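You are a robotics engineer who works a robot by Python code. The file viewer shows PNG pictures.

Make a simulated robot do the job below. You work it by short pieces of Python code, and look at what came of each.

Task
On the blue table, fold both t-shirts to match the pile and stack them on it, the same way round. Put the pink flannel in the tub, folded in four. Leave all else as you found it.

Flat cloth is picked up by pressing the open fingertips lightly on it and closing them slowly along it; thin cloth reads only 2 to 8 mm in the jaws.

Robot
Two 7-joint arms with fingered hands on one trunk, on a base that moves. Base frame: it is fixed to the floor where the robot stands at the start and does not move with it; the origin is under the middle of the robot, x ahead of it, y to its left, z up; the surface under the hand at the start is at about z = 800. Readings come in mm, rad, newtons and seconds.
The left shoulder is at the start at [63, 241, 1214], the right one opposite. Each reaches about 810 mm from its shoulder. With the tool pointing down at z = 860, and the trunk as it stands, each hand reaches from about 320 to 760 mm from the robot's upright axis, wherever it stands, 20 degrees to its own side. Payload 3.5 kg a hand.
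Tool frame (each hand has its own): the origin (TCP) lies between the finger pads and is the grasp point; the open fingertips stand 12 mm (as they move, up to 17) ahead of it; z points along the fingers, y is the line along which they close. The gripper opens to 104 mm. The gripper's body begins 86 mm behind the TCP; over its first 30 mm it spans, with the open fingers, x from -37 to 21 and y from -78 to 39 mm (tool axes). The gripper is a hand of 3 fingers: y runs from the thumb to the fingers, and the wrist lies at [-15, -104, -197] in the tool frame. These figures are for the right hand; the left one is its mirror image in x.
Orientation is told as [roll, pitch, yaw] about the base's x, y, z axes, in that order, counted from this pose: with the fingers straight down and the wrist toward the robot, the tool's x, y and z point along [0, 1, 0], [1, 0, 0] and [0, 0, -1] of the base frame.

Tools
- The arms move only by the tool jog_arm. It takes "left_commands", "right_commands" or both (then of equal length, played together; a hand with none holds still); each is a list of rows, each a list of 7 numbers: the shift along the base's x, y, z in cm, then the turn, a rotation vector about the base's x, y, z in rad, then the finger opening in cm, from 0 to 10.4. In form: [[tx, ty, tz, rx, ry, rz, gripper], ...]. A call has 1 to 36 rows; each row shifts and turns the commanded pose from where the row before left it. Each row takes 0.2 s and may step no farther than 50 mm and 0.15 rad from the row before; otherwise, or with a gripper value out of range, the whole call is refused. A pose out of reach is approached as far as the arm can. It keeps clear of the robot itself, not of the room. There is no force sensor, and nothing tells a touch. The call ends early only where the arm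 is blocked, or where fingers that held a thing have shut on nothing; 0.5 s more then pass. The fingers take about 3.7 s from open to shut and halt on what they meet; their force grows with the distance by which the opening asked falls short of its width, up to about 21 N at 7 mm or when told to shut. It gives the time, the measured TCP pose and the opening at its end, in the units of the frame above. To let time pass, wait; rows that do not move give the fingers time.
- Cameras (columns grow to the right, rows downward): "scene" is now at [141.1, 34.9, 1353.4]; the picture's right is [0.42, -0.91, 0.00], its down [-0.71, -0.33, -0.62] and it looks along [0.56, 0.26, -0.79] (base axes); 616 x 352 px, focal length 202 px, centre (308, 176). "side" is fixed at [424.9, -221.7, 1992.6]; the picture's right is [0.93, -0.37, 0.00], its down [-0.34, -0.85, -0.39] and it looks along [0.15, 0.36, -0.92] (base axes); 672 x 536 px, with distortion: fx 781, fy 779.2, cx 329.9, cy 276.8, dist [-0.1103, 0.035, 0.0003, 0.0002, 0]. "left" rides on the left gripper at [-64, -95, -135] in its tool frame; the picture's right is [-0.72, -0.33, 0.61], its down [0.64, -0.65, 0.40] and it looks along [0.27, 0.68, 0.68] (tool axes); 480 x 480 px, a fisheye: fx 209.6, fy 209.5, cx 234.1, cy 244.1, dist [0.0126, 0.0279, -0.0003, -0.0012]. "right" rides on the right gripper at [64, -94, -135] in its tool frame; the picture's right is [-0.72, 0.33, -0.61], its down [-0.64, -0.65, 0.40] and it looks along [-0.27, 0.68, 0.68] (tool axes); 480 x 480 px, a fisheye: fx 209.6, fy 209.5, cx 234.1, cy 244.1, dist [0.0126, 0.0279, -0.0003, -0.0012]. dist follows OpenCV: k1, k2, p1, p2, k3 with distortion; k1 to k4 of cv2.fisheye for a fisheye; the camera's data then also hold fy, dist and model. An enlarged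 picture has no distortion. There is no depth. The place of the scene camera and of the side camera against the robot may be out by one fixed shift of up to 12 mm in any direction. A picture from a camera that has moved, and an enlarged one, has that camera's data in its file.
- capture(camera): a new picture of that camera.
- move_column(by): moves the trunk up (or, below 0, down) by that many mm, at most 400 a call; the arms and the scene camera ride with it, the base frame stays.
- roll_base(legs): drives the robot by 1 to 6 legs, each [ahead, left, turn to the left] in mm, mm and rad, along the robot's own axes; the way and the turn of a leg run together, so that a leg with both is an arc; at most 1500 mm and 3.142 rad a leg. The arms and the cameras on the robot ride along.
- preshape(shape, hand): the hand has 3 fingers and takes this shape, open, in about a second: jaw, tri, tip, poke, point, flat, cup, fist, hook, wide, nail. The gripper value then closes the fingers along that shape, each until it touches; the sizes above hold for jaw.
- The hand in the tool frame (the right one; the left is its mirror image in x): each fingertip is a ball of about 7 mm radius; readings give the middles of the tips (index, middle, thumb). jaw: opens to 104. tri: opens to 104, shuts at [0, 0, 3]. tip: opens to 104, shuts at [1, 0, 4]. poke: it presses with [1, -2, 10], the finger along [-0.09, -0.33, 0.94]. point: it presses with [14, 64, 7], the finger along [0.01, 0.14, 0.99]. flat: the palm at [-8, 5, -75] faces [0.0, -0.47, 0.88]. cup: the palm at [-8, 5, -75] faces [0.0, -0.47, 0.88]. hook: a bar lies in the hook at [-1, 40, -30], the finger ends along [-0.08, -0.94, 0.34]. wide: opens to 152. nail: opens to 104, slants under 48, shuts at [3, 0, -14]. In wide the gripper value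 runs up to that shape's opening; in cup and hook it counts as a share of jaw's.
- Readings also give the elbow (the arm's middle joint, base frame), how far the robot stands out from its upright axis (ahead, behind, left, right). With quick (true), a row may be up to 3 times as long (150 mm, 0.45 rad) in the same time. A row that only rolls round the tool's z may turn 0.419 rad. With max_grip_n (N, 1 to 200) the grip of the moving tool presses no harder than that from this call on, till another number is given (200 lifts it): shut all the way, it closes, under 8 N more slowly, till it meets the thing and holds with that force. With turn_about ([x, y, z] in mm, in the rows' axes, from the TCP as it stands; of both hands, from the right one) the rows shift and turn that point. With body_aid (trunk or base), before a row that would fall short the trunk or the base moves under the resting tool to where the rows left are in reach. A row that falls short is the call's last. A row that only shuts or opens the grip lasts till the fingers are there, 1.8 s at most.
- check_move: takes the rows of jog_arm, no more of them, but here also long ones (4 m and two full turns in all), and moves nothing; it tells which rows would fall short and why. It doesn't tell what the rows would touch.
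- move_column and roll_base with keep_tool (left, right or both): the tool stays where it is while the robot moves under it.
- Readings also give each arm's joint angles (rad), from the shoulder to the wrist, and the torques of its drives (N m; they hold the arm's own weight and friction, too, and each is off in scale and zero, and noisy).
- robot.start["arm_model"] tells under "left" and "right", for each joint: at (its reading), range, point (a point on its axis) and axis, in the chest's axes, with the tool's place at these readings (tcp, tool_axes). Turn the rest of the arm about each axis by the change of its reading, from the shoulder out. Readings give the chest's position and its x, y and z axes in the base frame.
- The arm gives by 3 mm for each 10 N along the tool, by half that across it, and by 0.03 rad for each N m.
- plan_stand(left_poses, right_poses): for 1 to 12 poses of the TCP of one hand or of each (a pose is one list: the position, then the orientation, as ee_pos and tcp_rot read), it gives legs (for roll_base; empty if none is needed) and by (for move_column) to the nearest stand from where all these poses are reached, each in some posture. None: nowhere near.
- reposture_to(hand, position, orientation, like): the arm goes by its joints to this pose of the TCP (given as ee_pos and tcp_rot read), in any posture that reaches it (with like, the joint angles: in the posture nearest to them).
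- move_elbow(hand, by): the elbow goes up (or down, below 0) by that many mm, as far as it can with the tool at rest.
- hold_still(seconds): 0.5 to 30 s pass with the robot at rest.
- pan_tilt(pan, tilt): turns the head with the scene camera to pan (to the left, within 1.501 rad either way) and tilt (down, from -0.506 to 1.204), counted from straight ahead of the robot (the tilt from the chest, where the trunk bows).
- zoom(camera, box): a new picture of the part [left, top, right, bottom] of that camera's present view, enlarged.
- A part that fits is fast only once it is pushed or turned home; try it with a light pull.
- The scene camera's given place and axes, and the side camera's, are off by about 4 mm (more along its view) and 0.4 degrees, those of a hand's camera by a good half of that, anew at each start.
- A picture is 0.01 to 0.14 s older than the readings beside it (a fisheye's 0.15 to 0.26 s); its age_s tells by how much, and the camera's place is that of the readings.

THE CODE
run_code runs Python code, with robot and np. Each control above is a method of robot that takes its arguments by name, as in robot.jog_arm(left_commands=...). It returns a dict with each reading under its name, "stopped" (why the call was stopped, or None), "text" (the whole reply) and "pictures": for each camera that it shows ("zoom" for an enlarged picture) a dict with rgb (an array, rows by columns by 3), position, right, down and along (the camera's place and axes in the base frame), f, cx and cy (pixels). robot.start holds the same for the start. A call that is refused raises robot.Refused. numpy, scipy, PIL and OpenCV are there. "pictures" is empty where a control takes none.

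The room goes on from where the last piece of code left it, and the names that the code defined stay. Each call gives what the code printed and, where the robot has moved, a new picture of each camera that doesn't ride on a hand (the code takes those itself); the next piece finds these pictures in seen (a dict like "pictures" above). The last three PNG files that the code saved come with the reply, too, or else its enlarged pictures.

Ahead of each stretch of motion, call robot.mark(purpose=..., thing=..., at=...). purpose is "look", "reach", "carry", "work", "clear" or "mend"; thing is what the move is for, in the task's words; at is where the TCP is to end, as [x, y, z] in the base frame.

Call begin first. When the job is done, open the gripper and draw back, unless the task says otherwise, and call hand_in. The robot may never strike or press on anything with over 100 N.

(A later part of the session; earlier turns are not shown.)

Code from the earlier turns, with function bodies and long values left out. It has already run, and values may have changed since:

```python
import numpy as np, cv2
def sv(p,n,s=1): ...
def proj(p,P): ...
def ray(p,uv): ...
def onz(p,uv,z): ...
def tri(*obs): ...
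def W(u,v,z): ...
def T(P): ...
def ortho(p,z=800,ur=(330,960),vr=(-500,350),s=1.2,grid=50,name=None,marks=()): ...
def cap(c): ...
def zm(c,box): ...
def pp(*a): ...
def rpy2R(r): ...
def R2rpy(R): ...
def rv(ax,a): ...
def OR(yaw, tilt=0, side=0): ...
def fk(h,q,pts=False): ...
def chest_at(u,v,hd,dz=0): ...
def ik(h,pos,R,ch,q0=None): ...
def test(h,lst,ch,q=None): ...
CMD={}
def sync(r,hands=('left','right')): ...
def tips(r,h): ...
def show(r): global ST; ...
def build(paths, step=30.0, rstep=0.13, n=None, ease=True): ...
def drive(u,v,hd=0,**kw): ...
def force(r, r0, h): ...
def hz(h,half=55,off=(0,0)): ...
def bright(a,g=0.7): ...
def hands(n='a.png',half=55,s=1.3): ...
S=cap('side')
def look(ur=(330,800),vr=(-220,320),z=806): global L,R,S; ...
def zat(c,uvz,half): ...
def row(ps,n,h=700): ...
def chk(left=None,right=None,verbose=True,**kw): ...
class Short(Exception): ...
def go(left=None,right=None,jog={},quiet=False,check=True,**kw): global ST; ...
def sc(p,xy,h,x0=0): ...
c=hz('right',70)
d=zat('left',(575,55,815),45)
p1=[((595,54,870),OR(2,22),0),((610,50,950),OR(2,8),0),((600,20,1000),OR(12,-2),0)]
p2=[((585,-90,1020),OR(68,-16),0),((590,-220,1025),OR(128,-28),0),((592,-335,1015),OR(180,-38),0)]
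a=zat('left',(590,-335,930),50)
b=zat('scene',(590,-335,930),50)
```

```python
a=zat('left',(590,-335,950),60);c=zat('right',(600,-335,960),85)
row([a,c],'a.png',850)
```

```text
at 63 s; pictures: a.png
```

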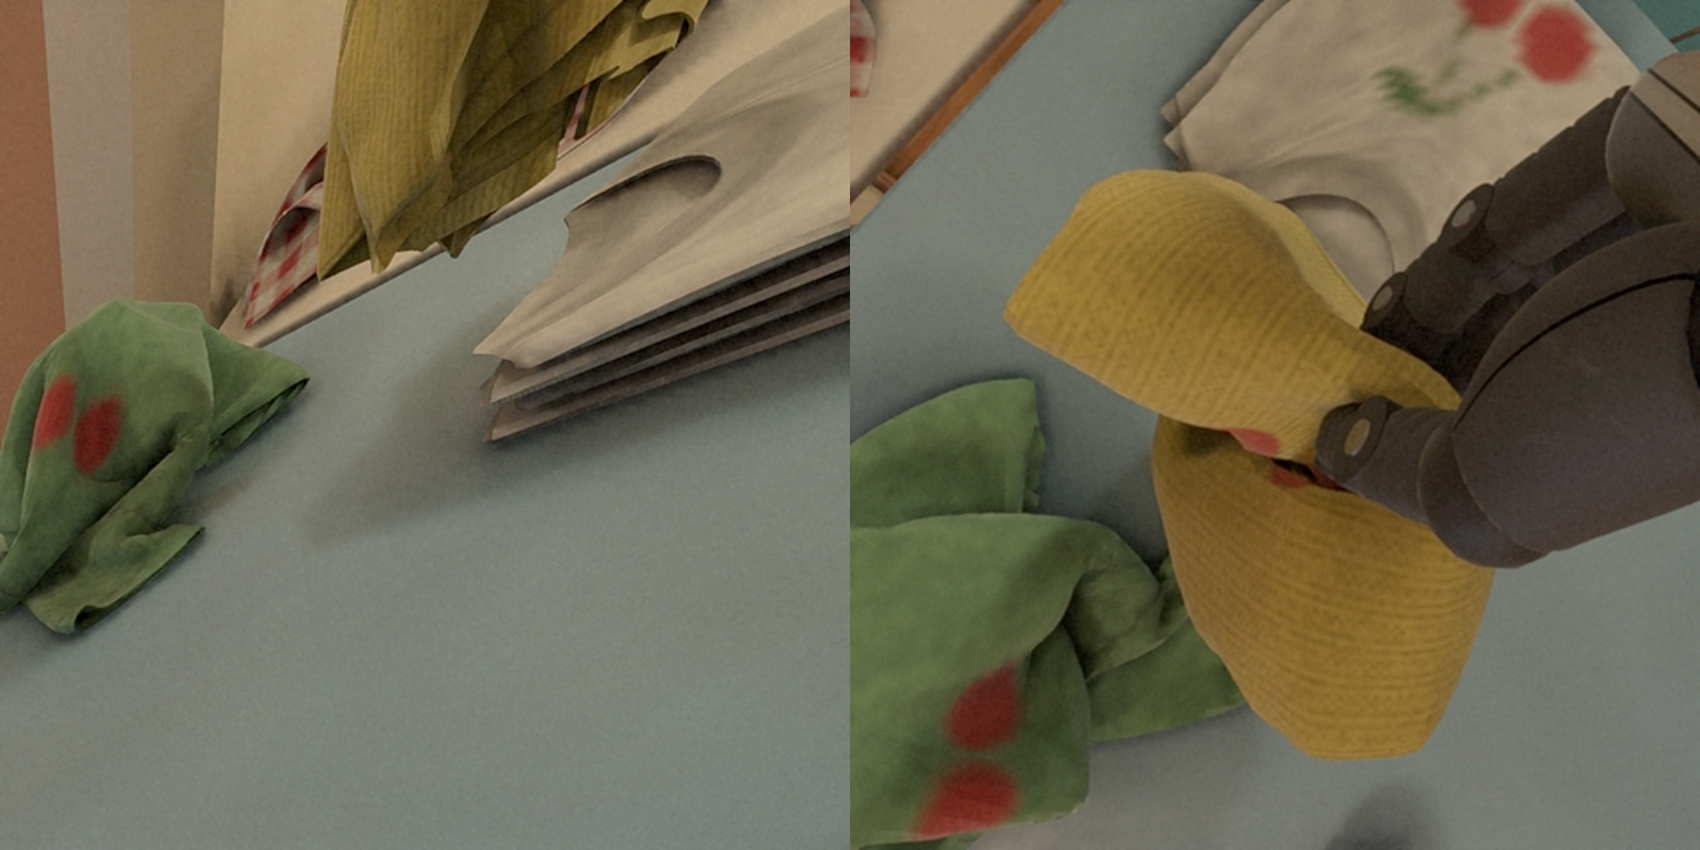

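```python
robot.mark(purpose='mend',thing='folded yellow t-shirt, lay print up on the table to take out the pleat',at=W(480,-120,822).tolist())
p=[((620,-200,1005),OR(180,-38),0),((615,-125,965),OR(180,-40),0),((575,-120,915),OR(180,-43),0),((520,-120,855),OR(180,-46),0),((492,-120,828),OR(180,-46),0),((478,-120,822),OR(180,-46),0)]
r=go(right=p,step=24)
a=zat('left',(560,-120,820),50);b=zat('scene',(560,-120,820),45)
row([a,b],'a.png');row([zat('side',(560,-120,820),100),zat('right',(560,-120,815),110)],'b.png')
```

```text
t 67.4 stopped: None
  left uvz [559.7 299.9 959.8] cmd [560. 300. 960.] dR 0.004 grip 48.6 q [ 1.02  1.16 -1.    2.2   0.96 -1.14  0.66]
      tips [[587.4, 283.6, 955.5], [593.1, 299.2, 955.8], [529.8, 310.8, 956.7]] tq [9.1, 3.97, 5.7, 1.02, -0.28, 0.39, 0.02]
  right uvz [ 477.8 -119.5  821.8] cmd [ 478. -120.  822.] dR 0.004 grip 5.3 q [ 1.03  0.76 -1.54  2.19  0.78 -1.49 -1.69]
      tips [[474.7, -125.4, 812.1], [475.1, -109.0, 814.7], [482.8, -121.3, 825.3]] tq [8.35, 2.25, 3.88, 2.52, -0.13, 0.06, -0.07]
at 69 s; pictures: scene, side, a.png, b.png
```

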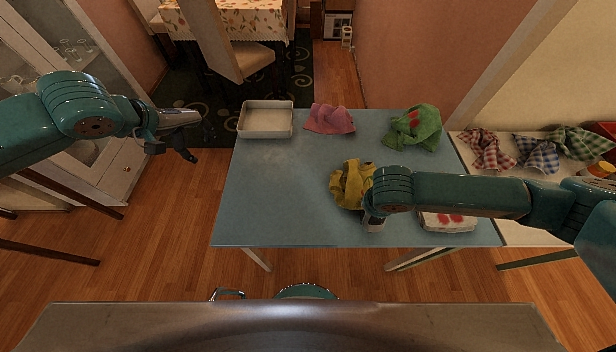

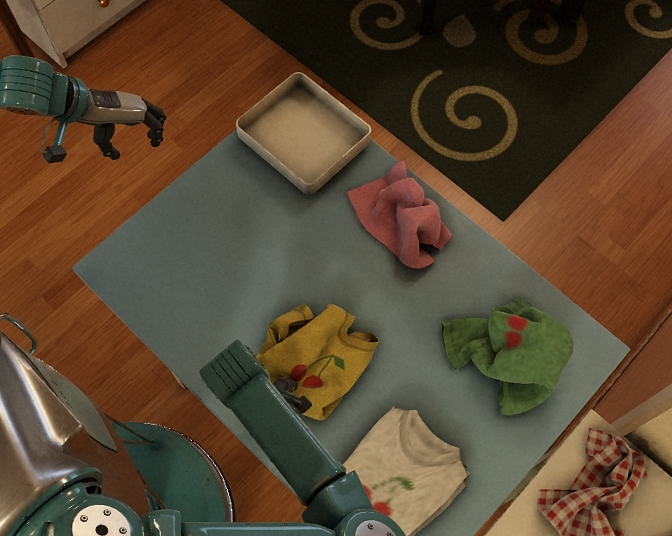

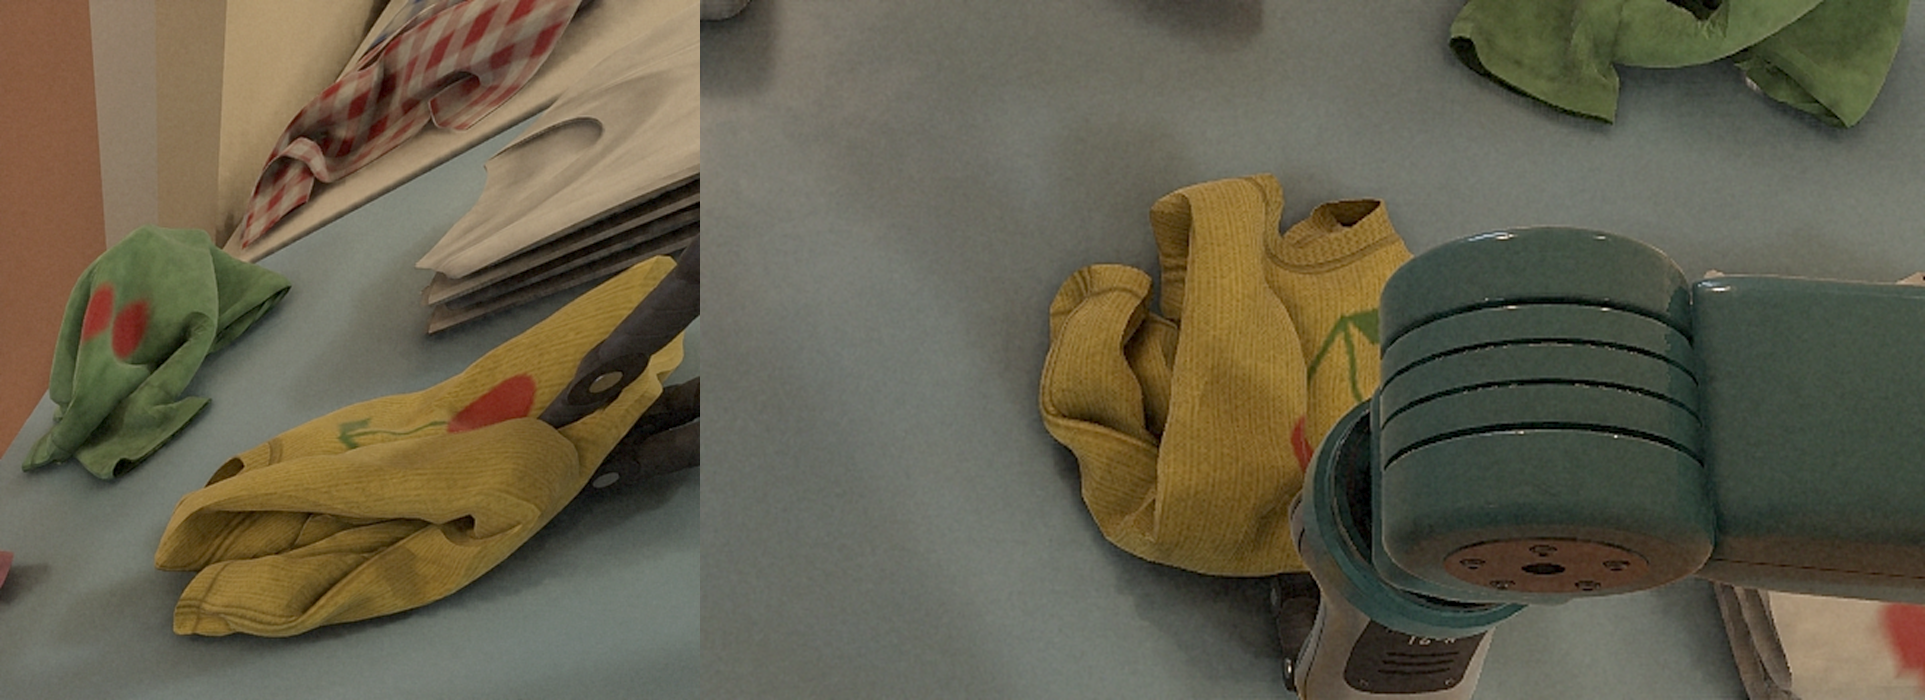

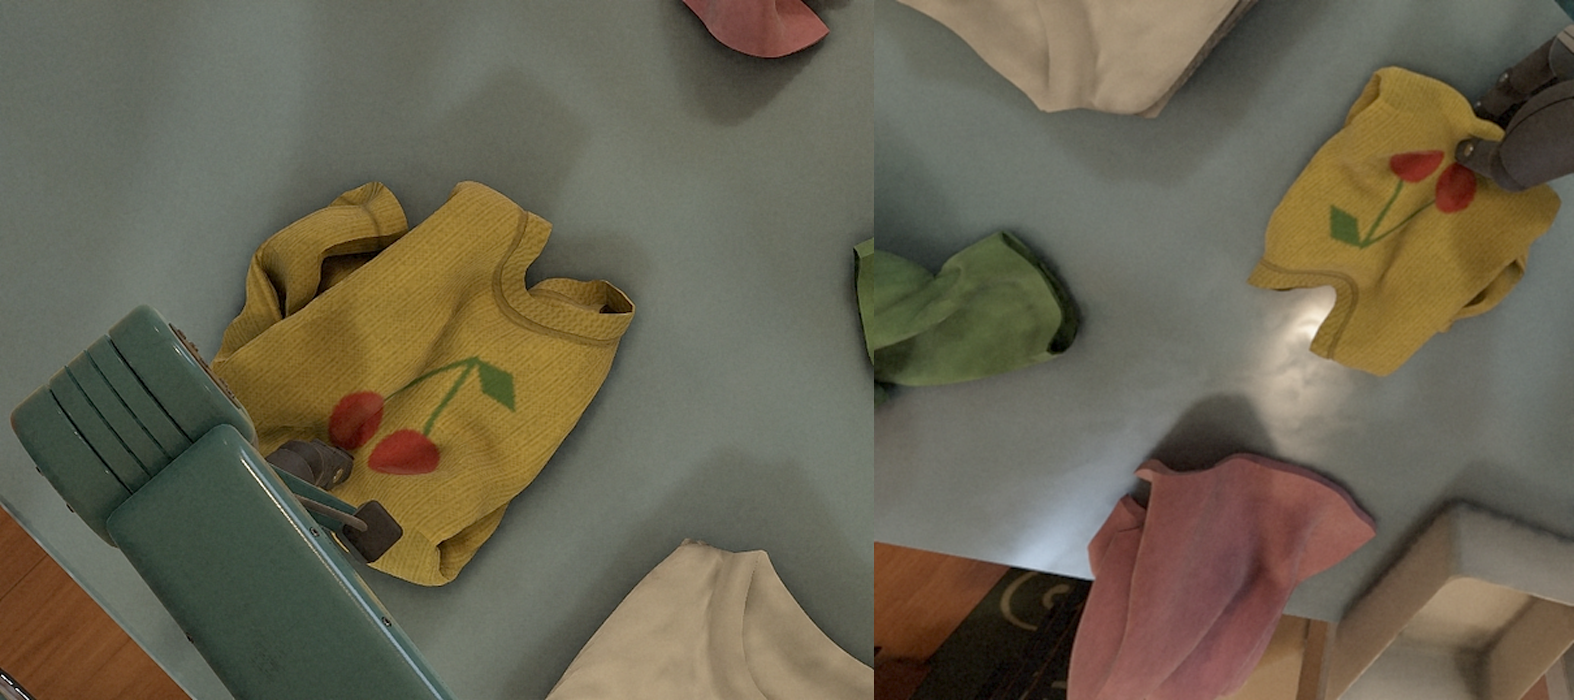

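```python
robot.mark(purpose='clear',thing='folded yellow t-shirt',at=W(470,-280,960).tolist())
r=go(right=[((470,-120,828),OR(180,-46),24)],n=5,ease=False,quiet=True)
p=[((432,-122,830),OR(180,-46),28),((420,-170,890),OR(150,-36),32),((460,-260,950),OR(95,-15),34),((520,-300,960),OR(55,0),34)]
r=go(right=p,step=40,rstep=0.145)
look(ur=(400,700),vr=(-280,40),z=812)
row([zat('side',(540,-115,820),85),zat('scene',(540,-115,820),40)],'a.png')
row([zat('left',(540,-115,820),40),zat('right',(540,-115,820),80)],'b.png')
ortho(S,z=812,ur=(400,700),vr=(-280,40),s=2.6,name='c.png');
```

```text
t 74.7 stopped: None
  left uvz [559.7 299.9 959.7] cmd [560. 300. 960.] dR 0.004 grip 48.6 q [ 1.02  1.16 -1.    2.2   0.96 -1.14  0.66]
      tips [[587.4, 283.6, 955.4], [593.1, 299.2, 955.7], [529.8, 310.8, 956.6]] tq [9.34, 4.1, 5.64, 1.11, -0.26, 0.37, 0.07]
  right uvz [ 519.5 -299.8  959.8] cmd [ 520. -300.  960.] dR 0.009 grip 32.3 q [ 0.91  1.48 -0.93  1.94  1.84 -0.93 -0.67]
      tips [[527.9, -277.3, 955.8], [542.5, -286.7, 956.1], [505.3, -320.1, 956.0]] tq [6.45, 7.6, 5.71, 0.38, 0.41, 0.49, -0.05]
at 75 s; pictures: scene, side, b.png, c.png
```

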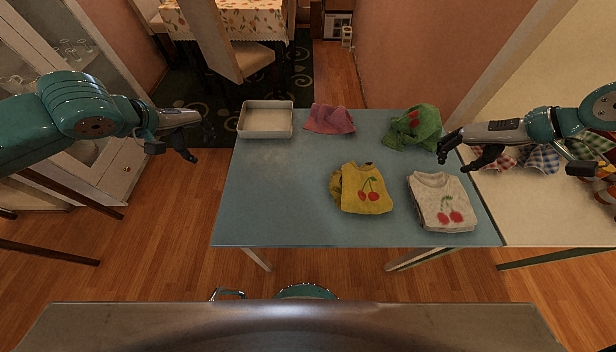

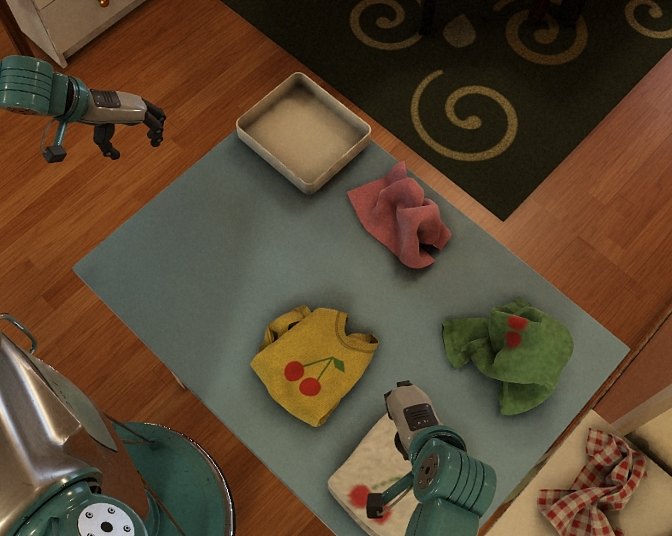

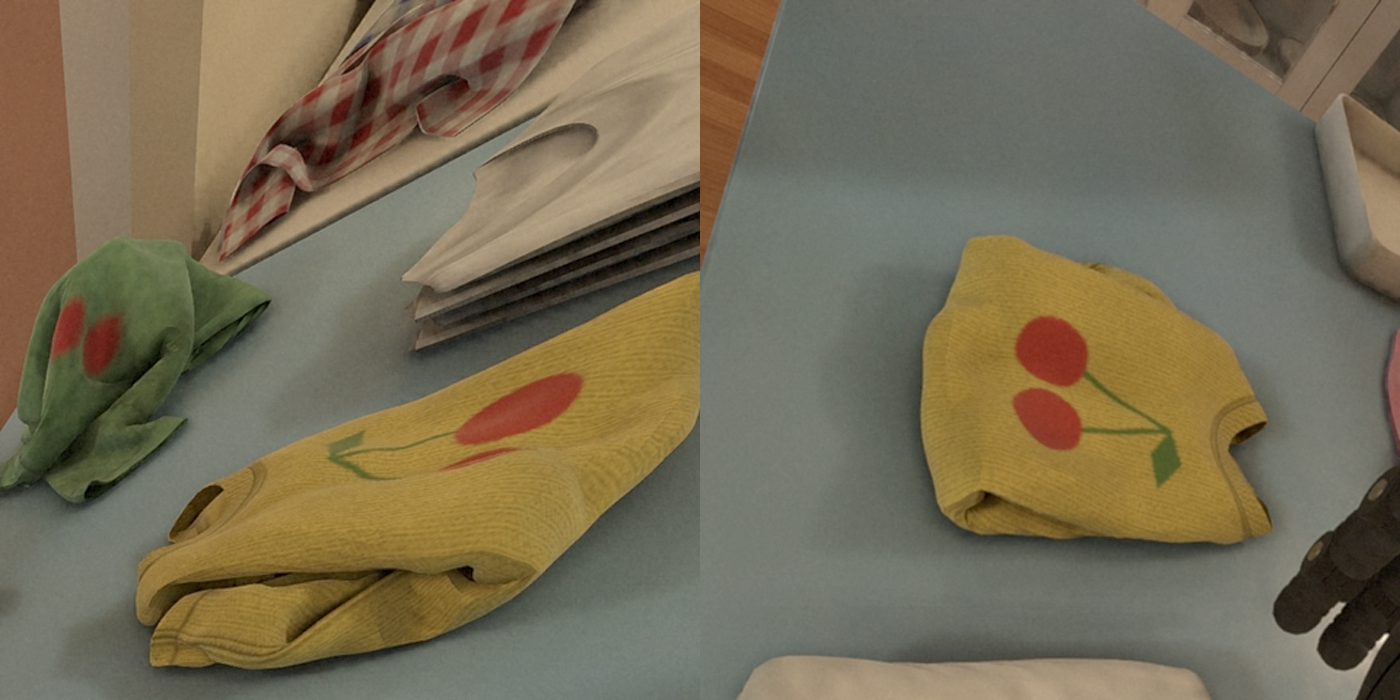

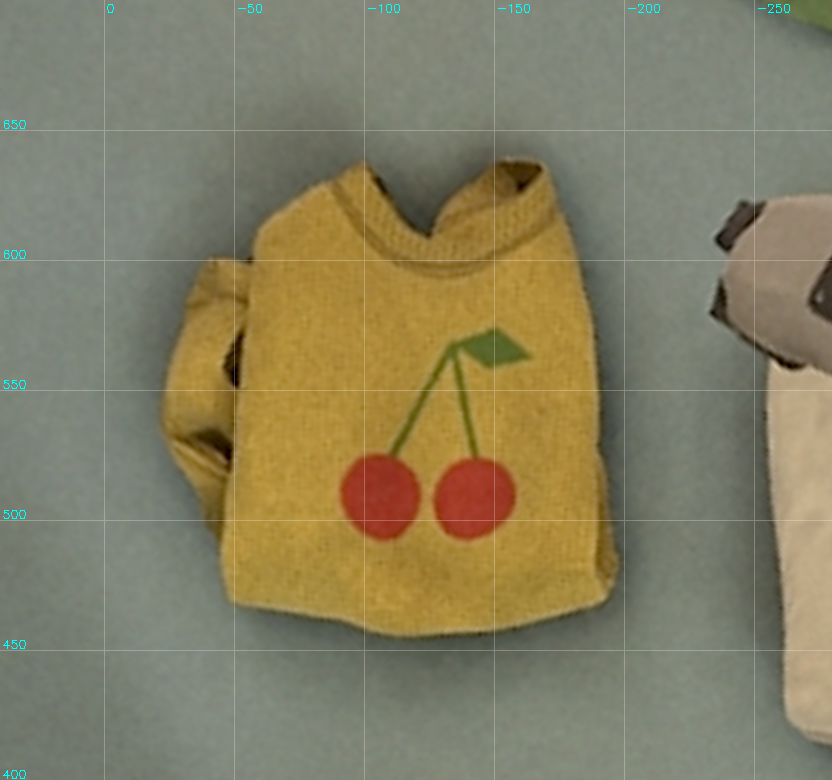

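View /workdir/runs/start0/a.png

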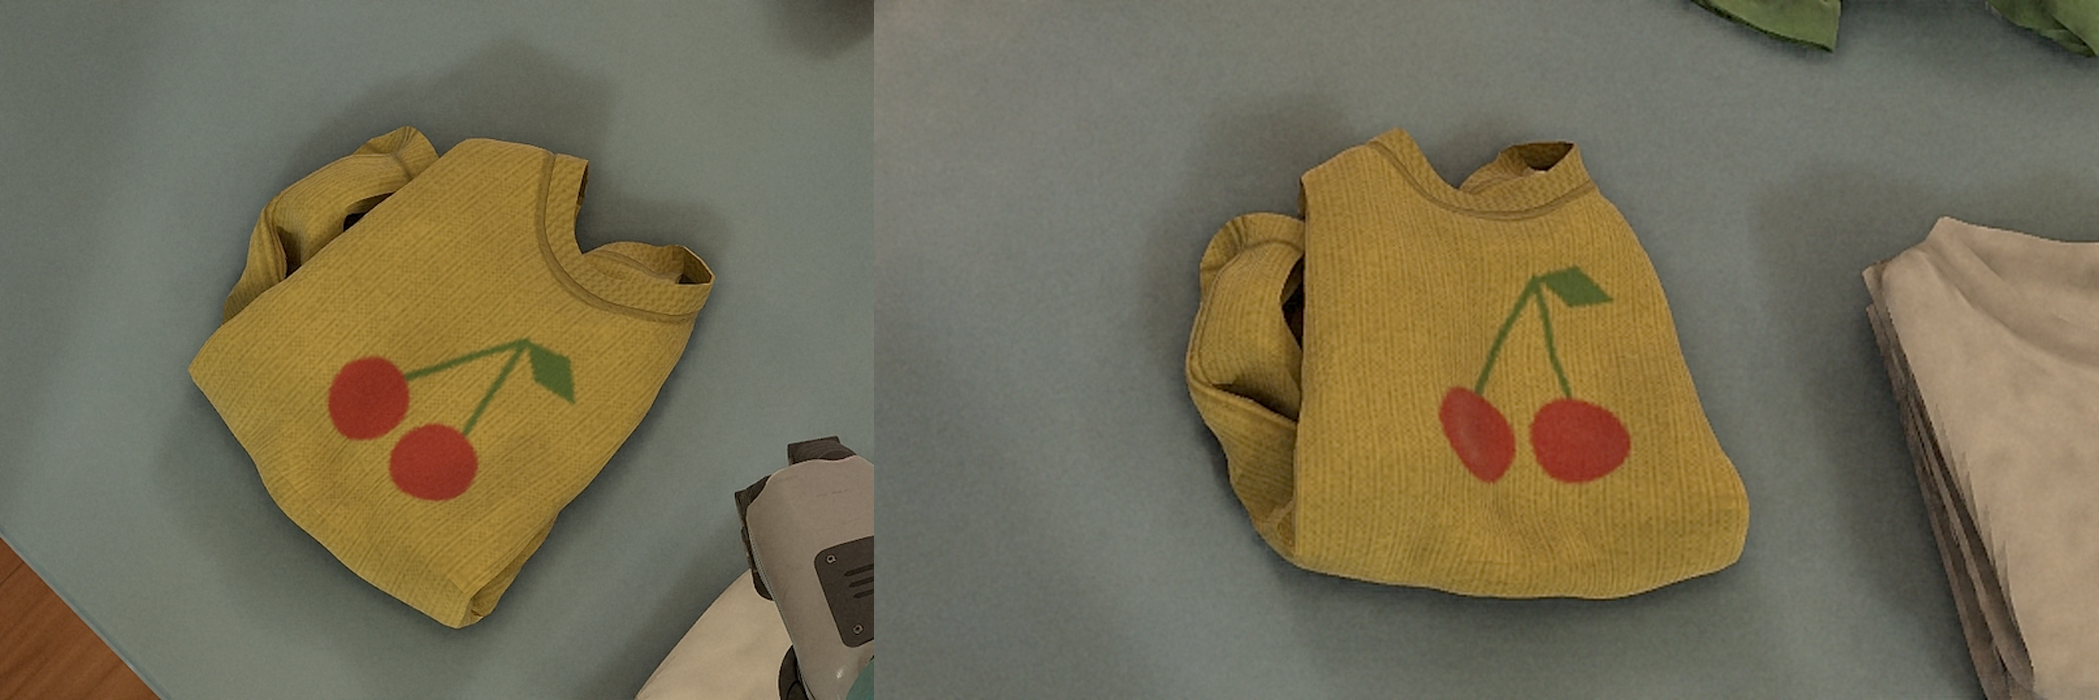

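```python
robot.mark(purpose='mend',thing='yellow t-shirt, take it by the shoulders',at=W(622,-166,825).tolist())
lp=[((600,40,920),OR(-32,0),32),((612,-66,870),OR(-35,-3),30)]
rp=[((600,-200,915),OR(38,0),32),((622,-172,870),OR(30,-3),30)]
r=go(left=lp,right=rp,step=42)
pl=zat('left',(610,-110,820),75);pr=zat('right',(610,-120,820),75)
row([pl,pr],'a.png',900)
```

```text
t 77.5 stopped: None
  left uvz [611.7 -66.3 870.2] cmd [612. -66. 870.] dR 0.006 grip 31.7 q [ 1.18 -0.03 -1.35  1.27  0.65 -1.16  0.68]
      tips [[625.8, -83.5, 864.6], [636.7, -70.9, 864.9], [592.9, -52.6, 869.3]] tq [14.03, -2.58, 4.72, 2.64, -0.32, 0.31, 0.08]
  right uvz [ 621.2 -171.3  869.6] cmd [ 622. -172.  870.] dR 0.006 grip 30.4 q [ 1.    0.89 -1.11  1.76  0.98 -0.98  0.3 ]
      tips [[637.1, -154.6, 864.5], [645.4, -170.3, 864.5], [600.5, -184.1, 867.7]] tq [11.56, 4.32, 5.68, 1.97, 0.02, 0.62, -0.07]
at 78 s; pictures: scene, side, a.png
```

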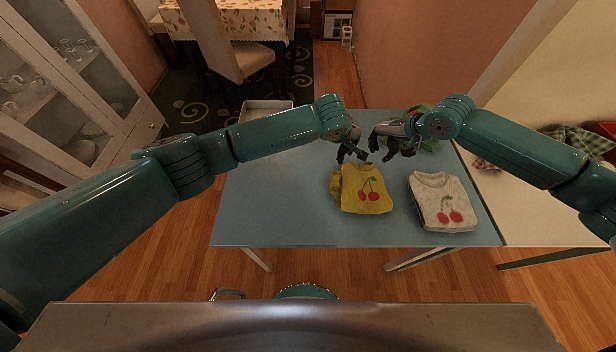

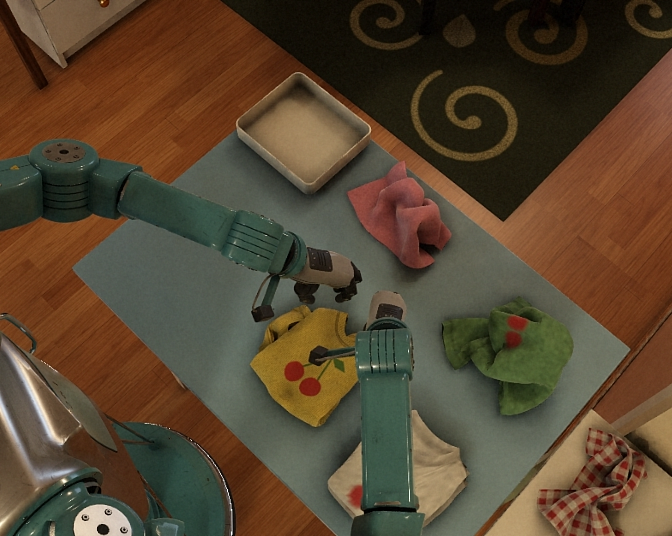

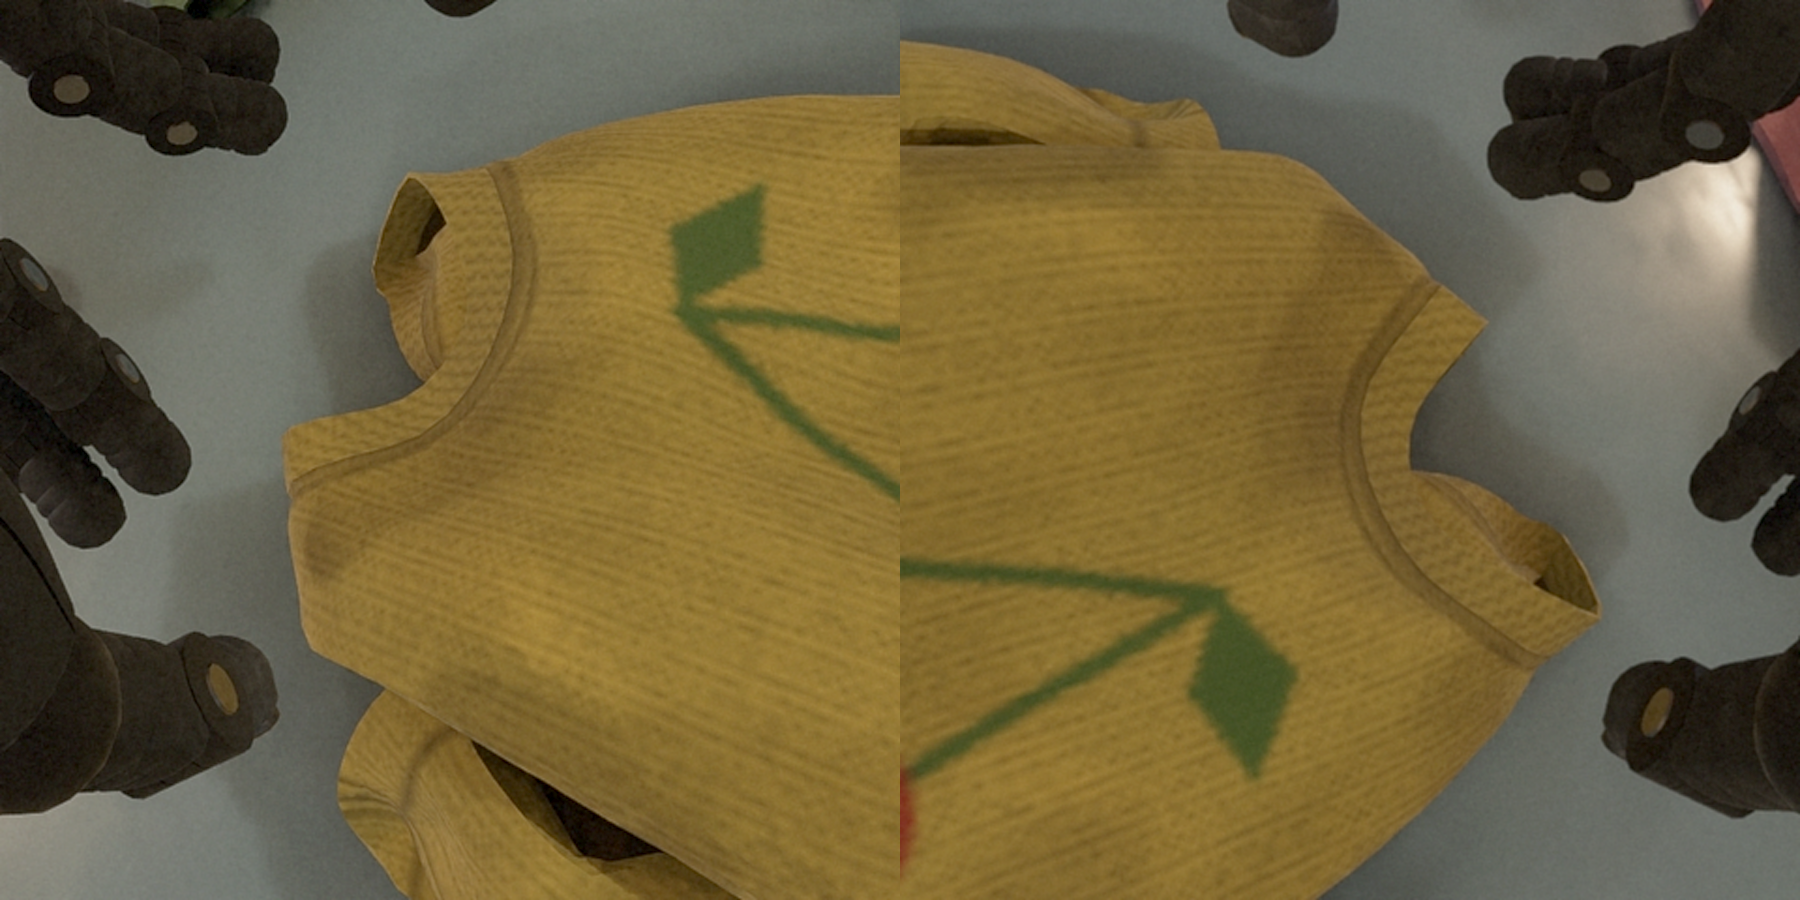

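```python
def pp2(a,b,h=900): pp(sc(pl,a,h),sc(pr,b,h,h))
pp2((408,175),(1601,614))  # right collar tip
pp2((495,165),(1538,660))  # right collar base
pp2((286,428),(1487,322))  # left collar tip
pp2((291,488),(1435,285))  # left collar base
pp2((312,650),(1290,158))  # left shoulder corner
pp2((682,313),(1220,596))  # stem
pp2((764,184),(1256,777))
pp2((378,290),(1540,521))
```

```text
[ 629.3 -167.9  820.6] [0.2 0.2]
[ 609.3 -170.   823.6] [1.2 1.2]
[ 628.1 -103.3  830.9] [0.1 0.1]
[622.6 -92.1 828.7] [0.4 0.4]
[601.2 -64.2 836.5] [0.3 0.3]
[ 560.  -137.6  837.1] [0.2 0.2]
[ 556.1 -164.9  830.9] [0.3 0.3]
[ 632.4 -144.   809.8] [0.2 0.2]
at 78 s; pictures: none, as the robot has not moved
```

```python
r=go(left=[((617,-79,850),OR(-30,-16,-12),40),((616,-79,828),OR(-30,-18,-12),40)],
     right=[((623,-166,845),OR(22,-12,14),40),((622,-165,820),OR(22,-13,14),40)],step=16)
a=np.hstack([hz('left',70)['rgb'],hz('right',70)['rgb']])
r=go(left=[((606,-75,826),OR(-30,-18,-12),0)],right=[((613,-167,816),OR(22,-10,14),0)],n=9,ease=False,jog=dict(max_grip_n=12))
b=np.hstack([hz('left',70)['rgb'],hz('right',70)['rgb']])
sv(bright(np.vstack([a,b])),'a.png',1.2)
```

```text
t 79.1 stopped: None
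  left uvz [616.2 -78.7 827.8] cmd [616. -79. 828.] dR 0.004 grip 40.3 q [ 1.26 -0.25 -1.4   0.67  1.13 -1.03  0.48]
      tips [[634.3, -96.9, 817.3], [642.4, -82.8, 813.0], [592.0, -65.2, 833.2]] tq [14.61, -3.35, 2.87, 2.23, 0.02, 0.36, 0.03]
  right uvz [ 621.6 -164.4  820.4] cmd [ 622. -165.  820.] dR 0.004 grip 38.1 q [ 0.98  0.77 -1.1   1.47  1.2  -1.    0.28]
      tips [[642.9, -148.0, 812.4], [647.5, -163.5, 808.4], [596.0, -174.7, 824.1]] tq [11.77, 4.26, 4.96, 2.46, 0.07, 0.44, -0.03]
t 81.6 stopped: None
  left uvz [606.4 -74.1 826.5] cmd [606. -75. 826.] dR 0.004 grip 9.5 q [ 1.26 -0.18 -1.46  0.8   1.13 -1.04  0.57]
      tips [[610.4, -84.2, 821.9], [617.8, -67.9, 820.8], [603.0, -73.2, 827.6]] tq [14.46, -2.82, 3.67, 1.66, 0.11, 0.31, -0.04]
  right uvz [ 612.5 -166.6  816.5] cmd [ 613. -167.  816.] dR 0.005 grip 16.1 q [ 0.93  0.82 -1.08  1.54  1.18 -0.94  0.3 ]
      tips [[619.0, -156.7, 813.7], [627.5, -172.1, 808.9], [605.4, -168.5, 818.7]] tq [11.43, 4.25, 5.19, 2.34, 0.13, 0.47, -0.04]
at 82 s; pictures: scene, side, a.png
```

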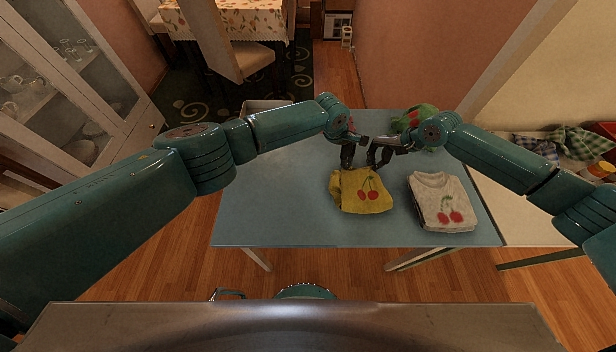

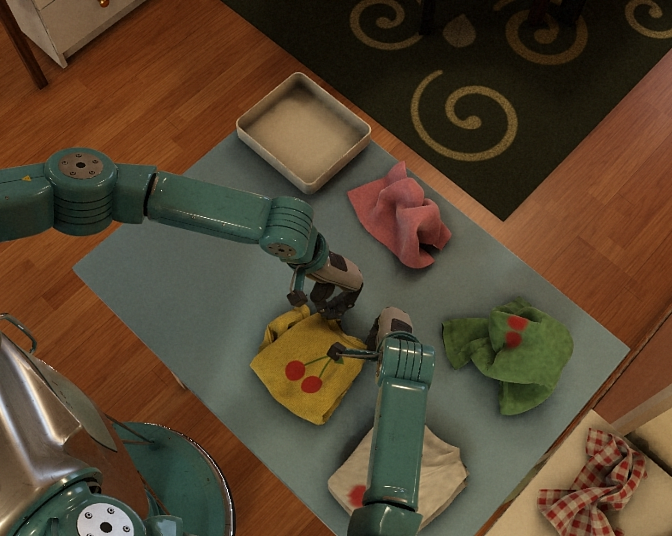

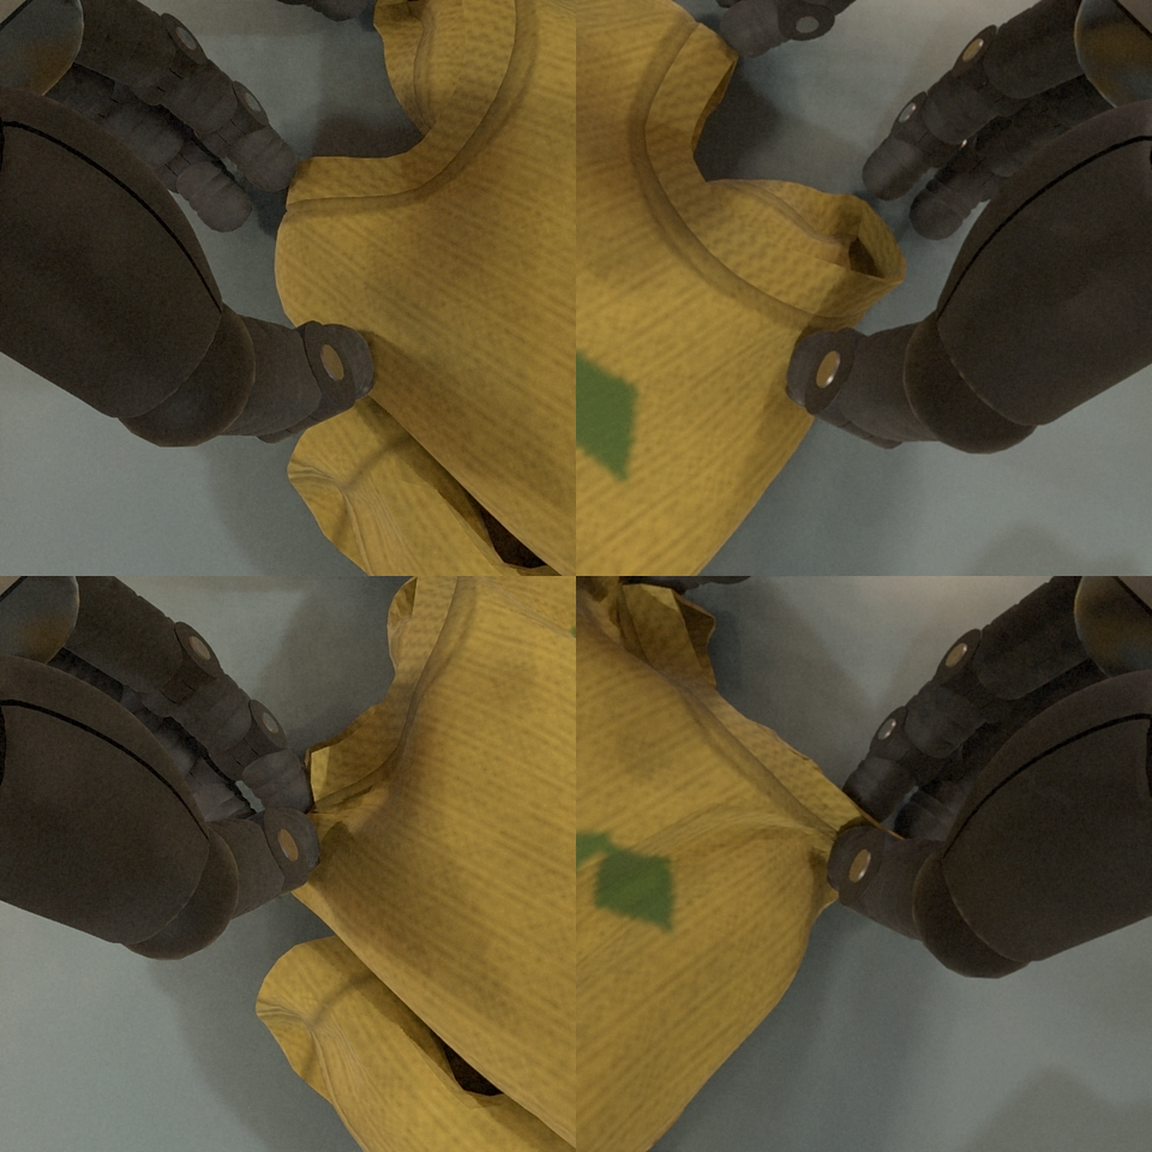

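```python
robot.mark(purpose='mend',thing='yellow t-shirt, lift to hang straight',at=W(640,-4,1165).tolist())
lp=[((590,-66,890),OR(-30,-8,-12),0),((565,-30,1010),OR(-30,5,-10),0),((600,50,1120),OR(-30,15,-8),0),((640,104,1165),OR(-30,20,-8),0)]
rp=[((592,-170,886),OR(26,-4,12),0),((565,-138,1010),OR(30,5,10),0),((600,-58,1120),OR(30,15,8),0),((640,-4,1165),OR(30,20,8),0)]
r=go(left=lp,right=rp,step=32)
row([zat('scene',(640,50,1000),80),zat('side',(640,50,1000),150)],'a.png')
row([cap('left'),cap('right')],'b.png',800)
```

```text
['stopped in row 6 (left hand): the held thing left the tool; the commanded pose is now the measured one'] stopped in row 6 (left hand): the held thing left the tool; the commanded pose is now the measured one
t 83.9 stopped: stopped in row 6 (left hand): the held thing left the tool; the commanded pose is now the measured one
  left uvz [573.9 -50.9 945.4] cmd [573.9 -50.9 945.4] dR 0.000 grip 0.0 q [ 1.38  0.17 -1.44  1.63  0.87 -1.16  1.04]
      tips [[574.9, -59.2, 942.4], [581.7, -43.9, 938.8], [570.3, -49.5, 942.7]] tq [13.73, -1.77, 6.21, 1.04, -0.34, 0.29, 0.04]
  right uvz [ 574.5 -157.2  943.2] cmd [ 574.5 -157.2  943.2] dR 0.000 grip 5.1 q [ 1.    1.06 -0.99  2.01  1.19 -0.99  0.43]
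      tips [[578.4, -147.5, 940.2], [587.5, -161.4, 939.2], [569.3, -158.4, 941.5]] tq [9.28, 5.08, 5.46, 1.59, 0.12, 0.76, -0.08]
Traceback (most recent call last):
  File "code41", line 5, in <module>
    r=go(left=lp,right=rp,step=32)
  File "code24", line 26, in go
    print([l for l in r['text'].split('\n') if 'reach' in l or 'stop' in l],r['stopped']); sync(r,tuple(end)); show(r); raise Short('fell short')
                                                                                                                        ^^^^^^^^^^^^^^^^^^^^^^^^^
Short: fell short
at 84 s; pictures: scene, side
```

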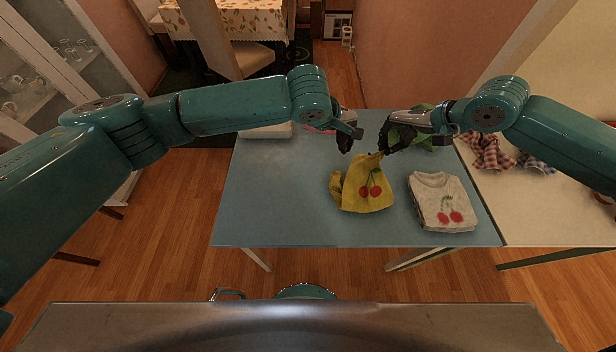

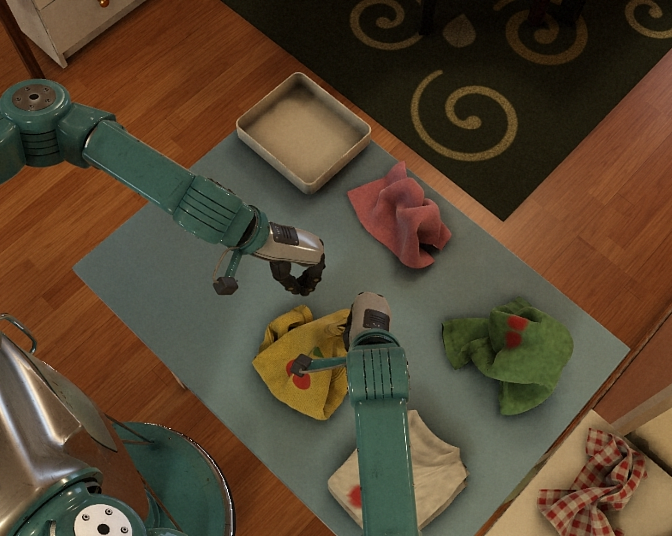

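```python
pl=zat('left',(570,-110,880),95);pr=zat('right',(570,-110,880),95);ps=zat('scene',(560,-110,880),40);pd=zat('side',(560,-110,880),85)
row([pl,pr],'a.png',900);row([ps,pd],'b.png',650)
```

```text
at 84 s; pictures: a.png, b.png
```

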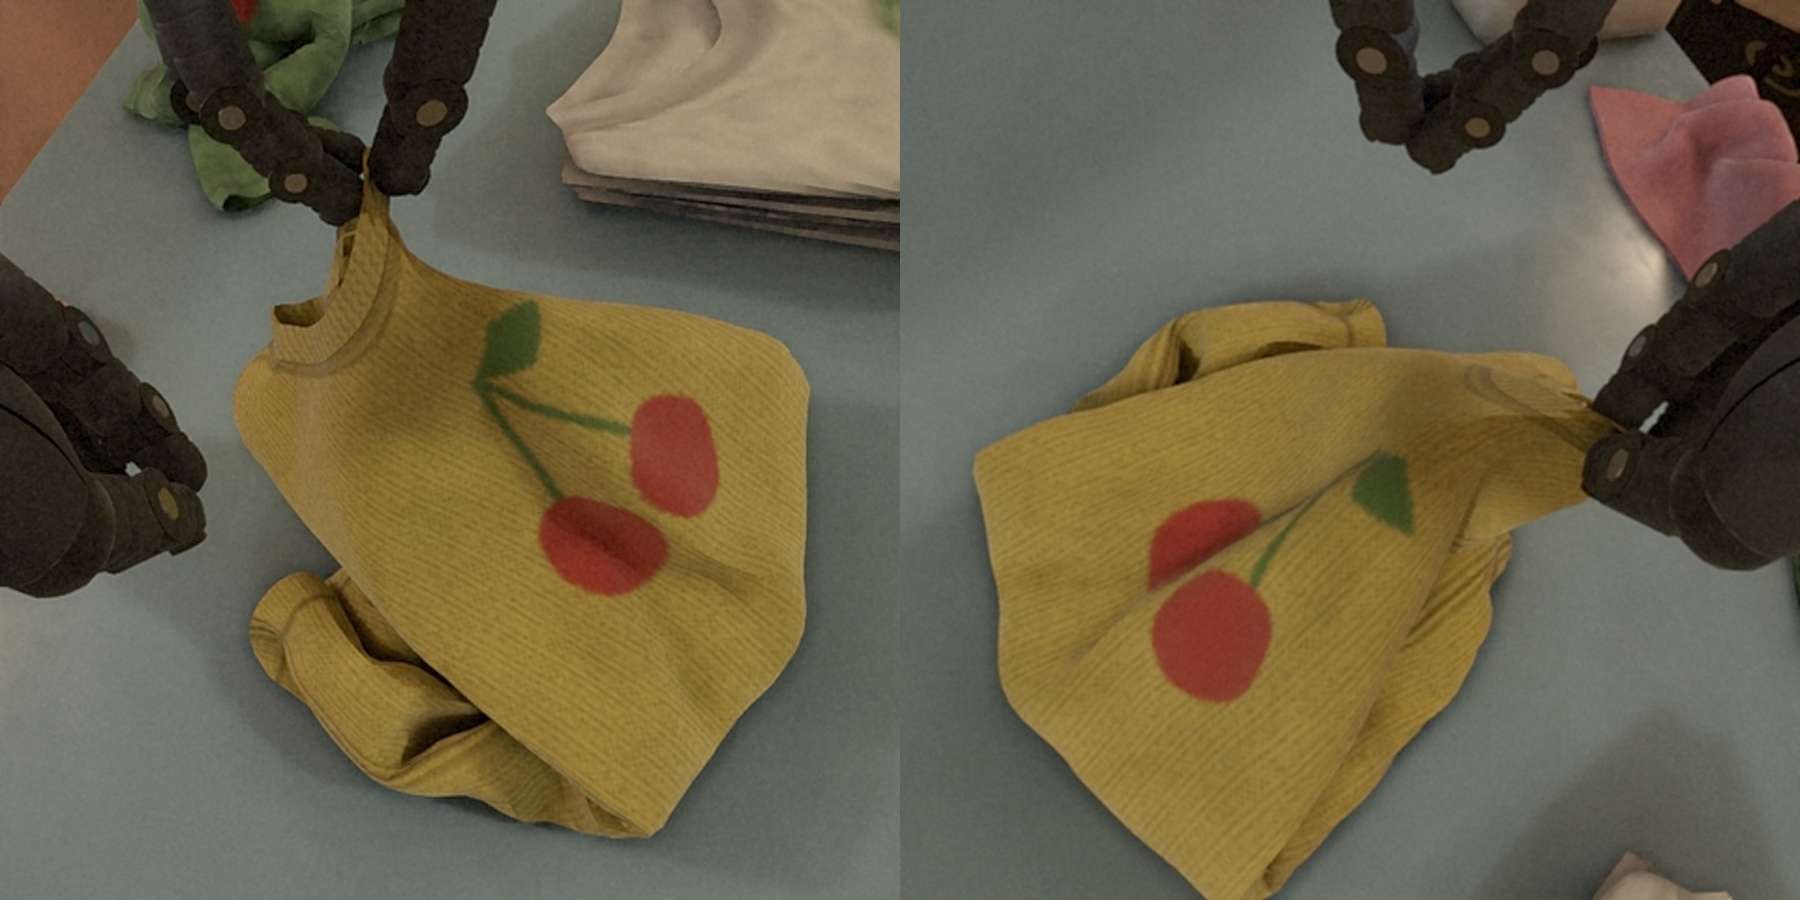

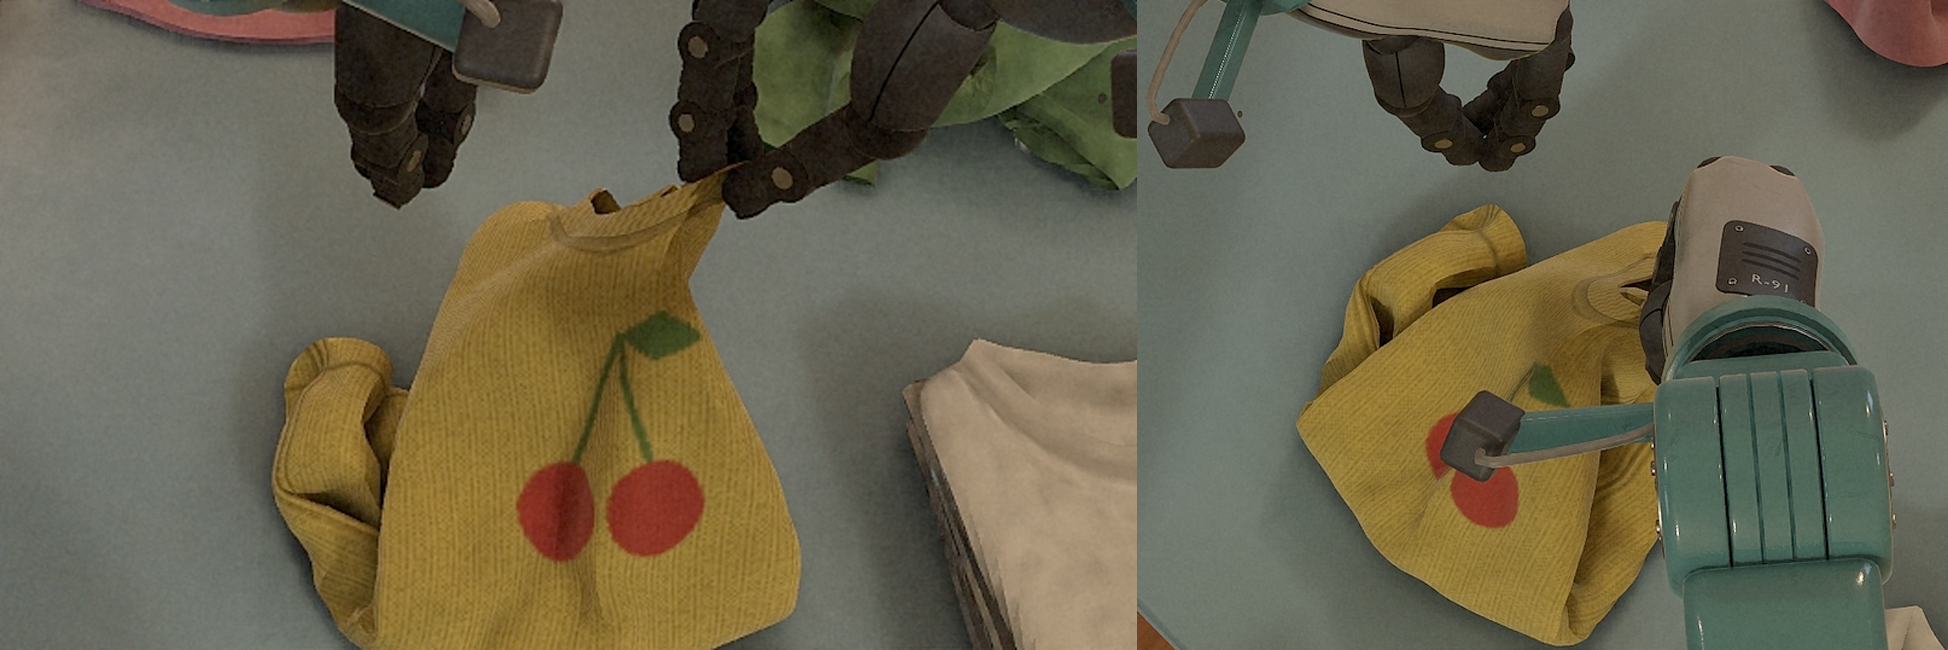

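```python
pp(sc(pl,(272,308),900),sc(ps,(600,189),650))
pp(sc(pl,(270,352),900),sc(ps,(556,208),650))
pp(sc(pl,(236,385),900),sc(ps,(512,202),650),sc(pd,(1662,224),650,1137),sc(pr,(1560,358),900,900))
pp(sc(pl,(480,383),900),sc(ps,(620,335),650),sc(pr,(1378,455),900,900))
pp(sc(pl,(652,836),900),sc(pr,(975,460),900,900),sc(pd,(1298,424),650,1137))
pp(sc(pl,(300,575),900),sc(ps,(350,340),650),sc(pd,(1495,207),650,1137))
```

```text
[ 592.  -115.6  921.1] [3.4 3.4]
[ 590.1 -104.2  913.1] [4.6 4.6]
[ 630.2 -107.5  860.2] [4.5 6.2 2.  1. ]
[ 539.1 -120.2  905.2] [3.7 5.6 2.2]
[470.4 -52.6 827. ] [1.1 1.  2.1]
[588.5 -51.  833.4] [14.4 10.3  5.9]
at 84 s; pictures: none, as the robot has not moved
```

```python
robot.mark(purpose='mend',thing='yellow t-shirt, grip the left shoulder anew',at=W(610,-70,825).tolist())
CMD['left'][2]=0.;CMD['right'][2]=0.
r=go(left=[((590,-35,915),OR(-35,-6,-10),30),((606,-45,880),OR(-40,-10,-8),48)],
     right=[((612,-170,885),OR(26,-4,12),0),((640,-178,834),OR(24,-10,14),0)],step=18)
pl=zat('left',(600,-100,825),85);pr=zat('right',(600,-110,825),85)
row([pl,pr],'a.png',900)
ortho(cap('scene'),z=825,ur=(400,700),vr=(-280,40),s=2.6,name='c.png');
```

```text
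t 86.4 stopped: None
  left uvz [605.6 -45.2 879.5] cmd [606. -45. 880.] dR 0.003 grip 46.9 q [ 1.34  0.05 -1.48  1.23  1.09 -1.05  0.57]
      tips [[624.4, -69.7, 871.2], [635.7, -55.6, 868.6], [581.4, -25.2, 882.2]] tq [14.87, -1.11, 5.22, 1.44, -0.12, 0.51, 0.03]
  right uvz [ 639.9 -177.2  833.8] cmd [ 640. -178.  834.] dR 0.004 grip 5.1 q [ 1.    0.77 -1.06  1.41  1.27 -0.99  0.16]
      tips [[643.8, -167.8, 829.9], [651.5, -182.5, 827.6], [632.4, -179.4, 832.8]] tq [11.93, 4.43, 5.37, 2.38, 0.17, 0.62, -0.09]
at 86 s; pictures: scene, side, a.png, c.png
```

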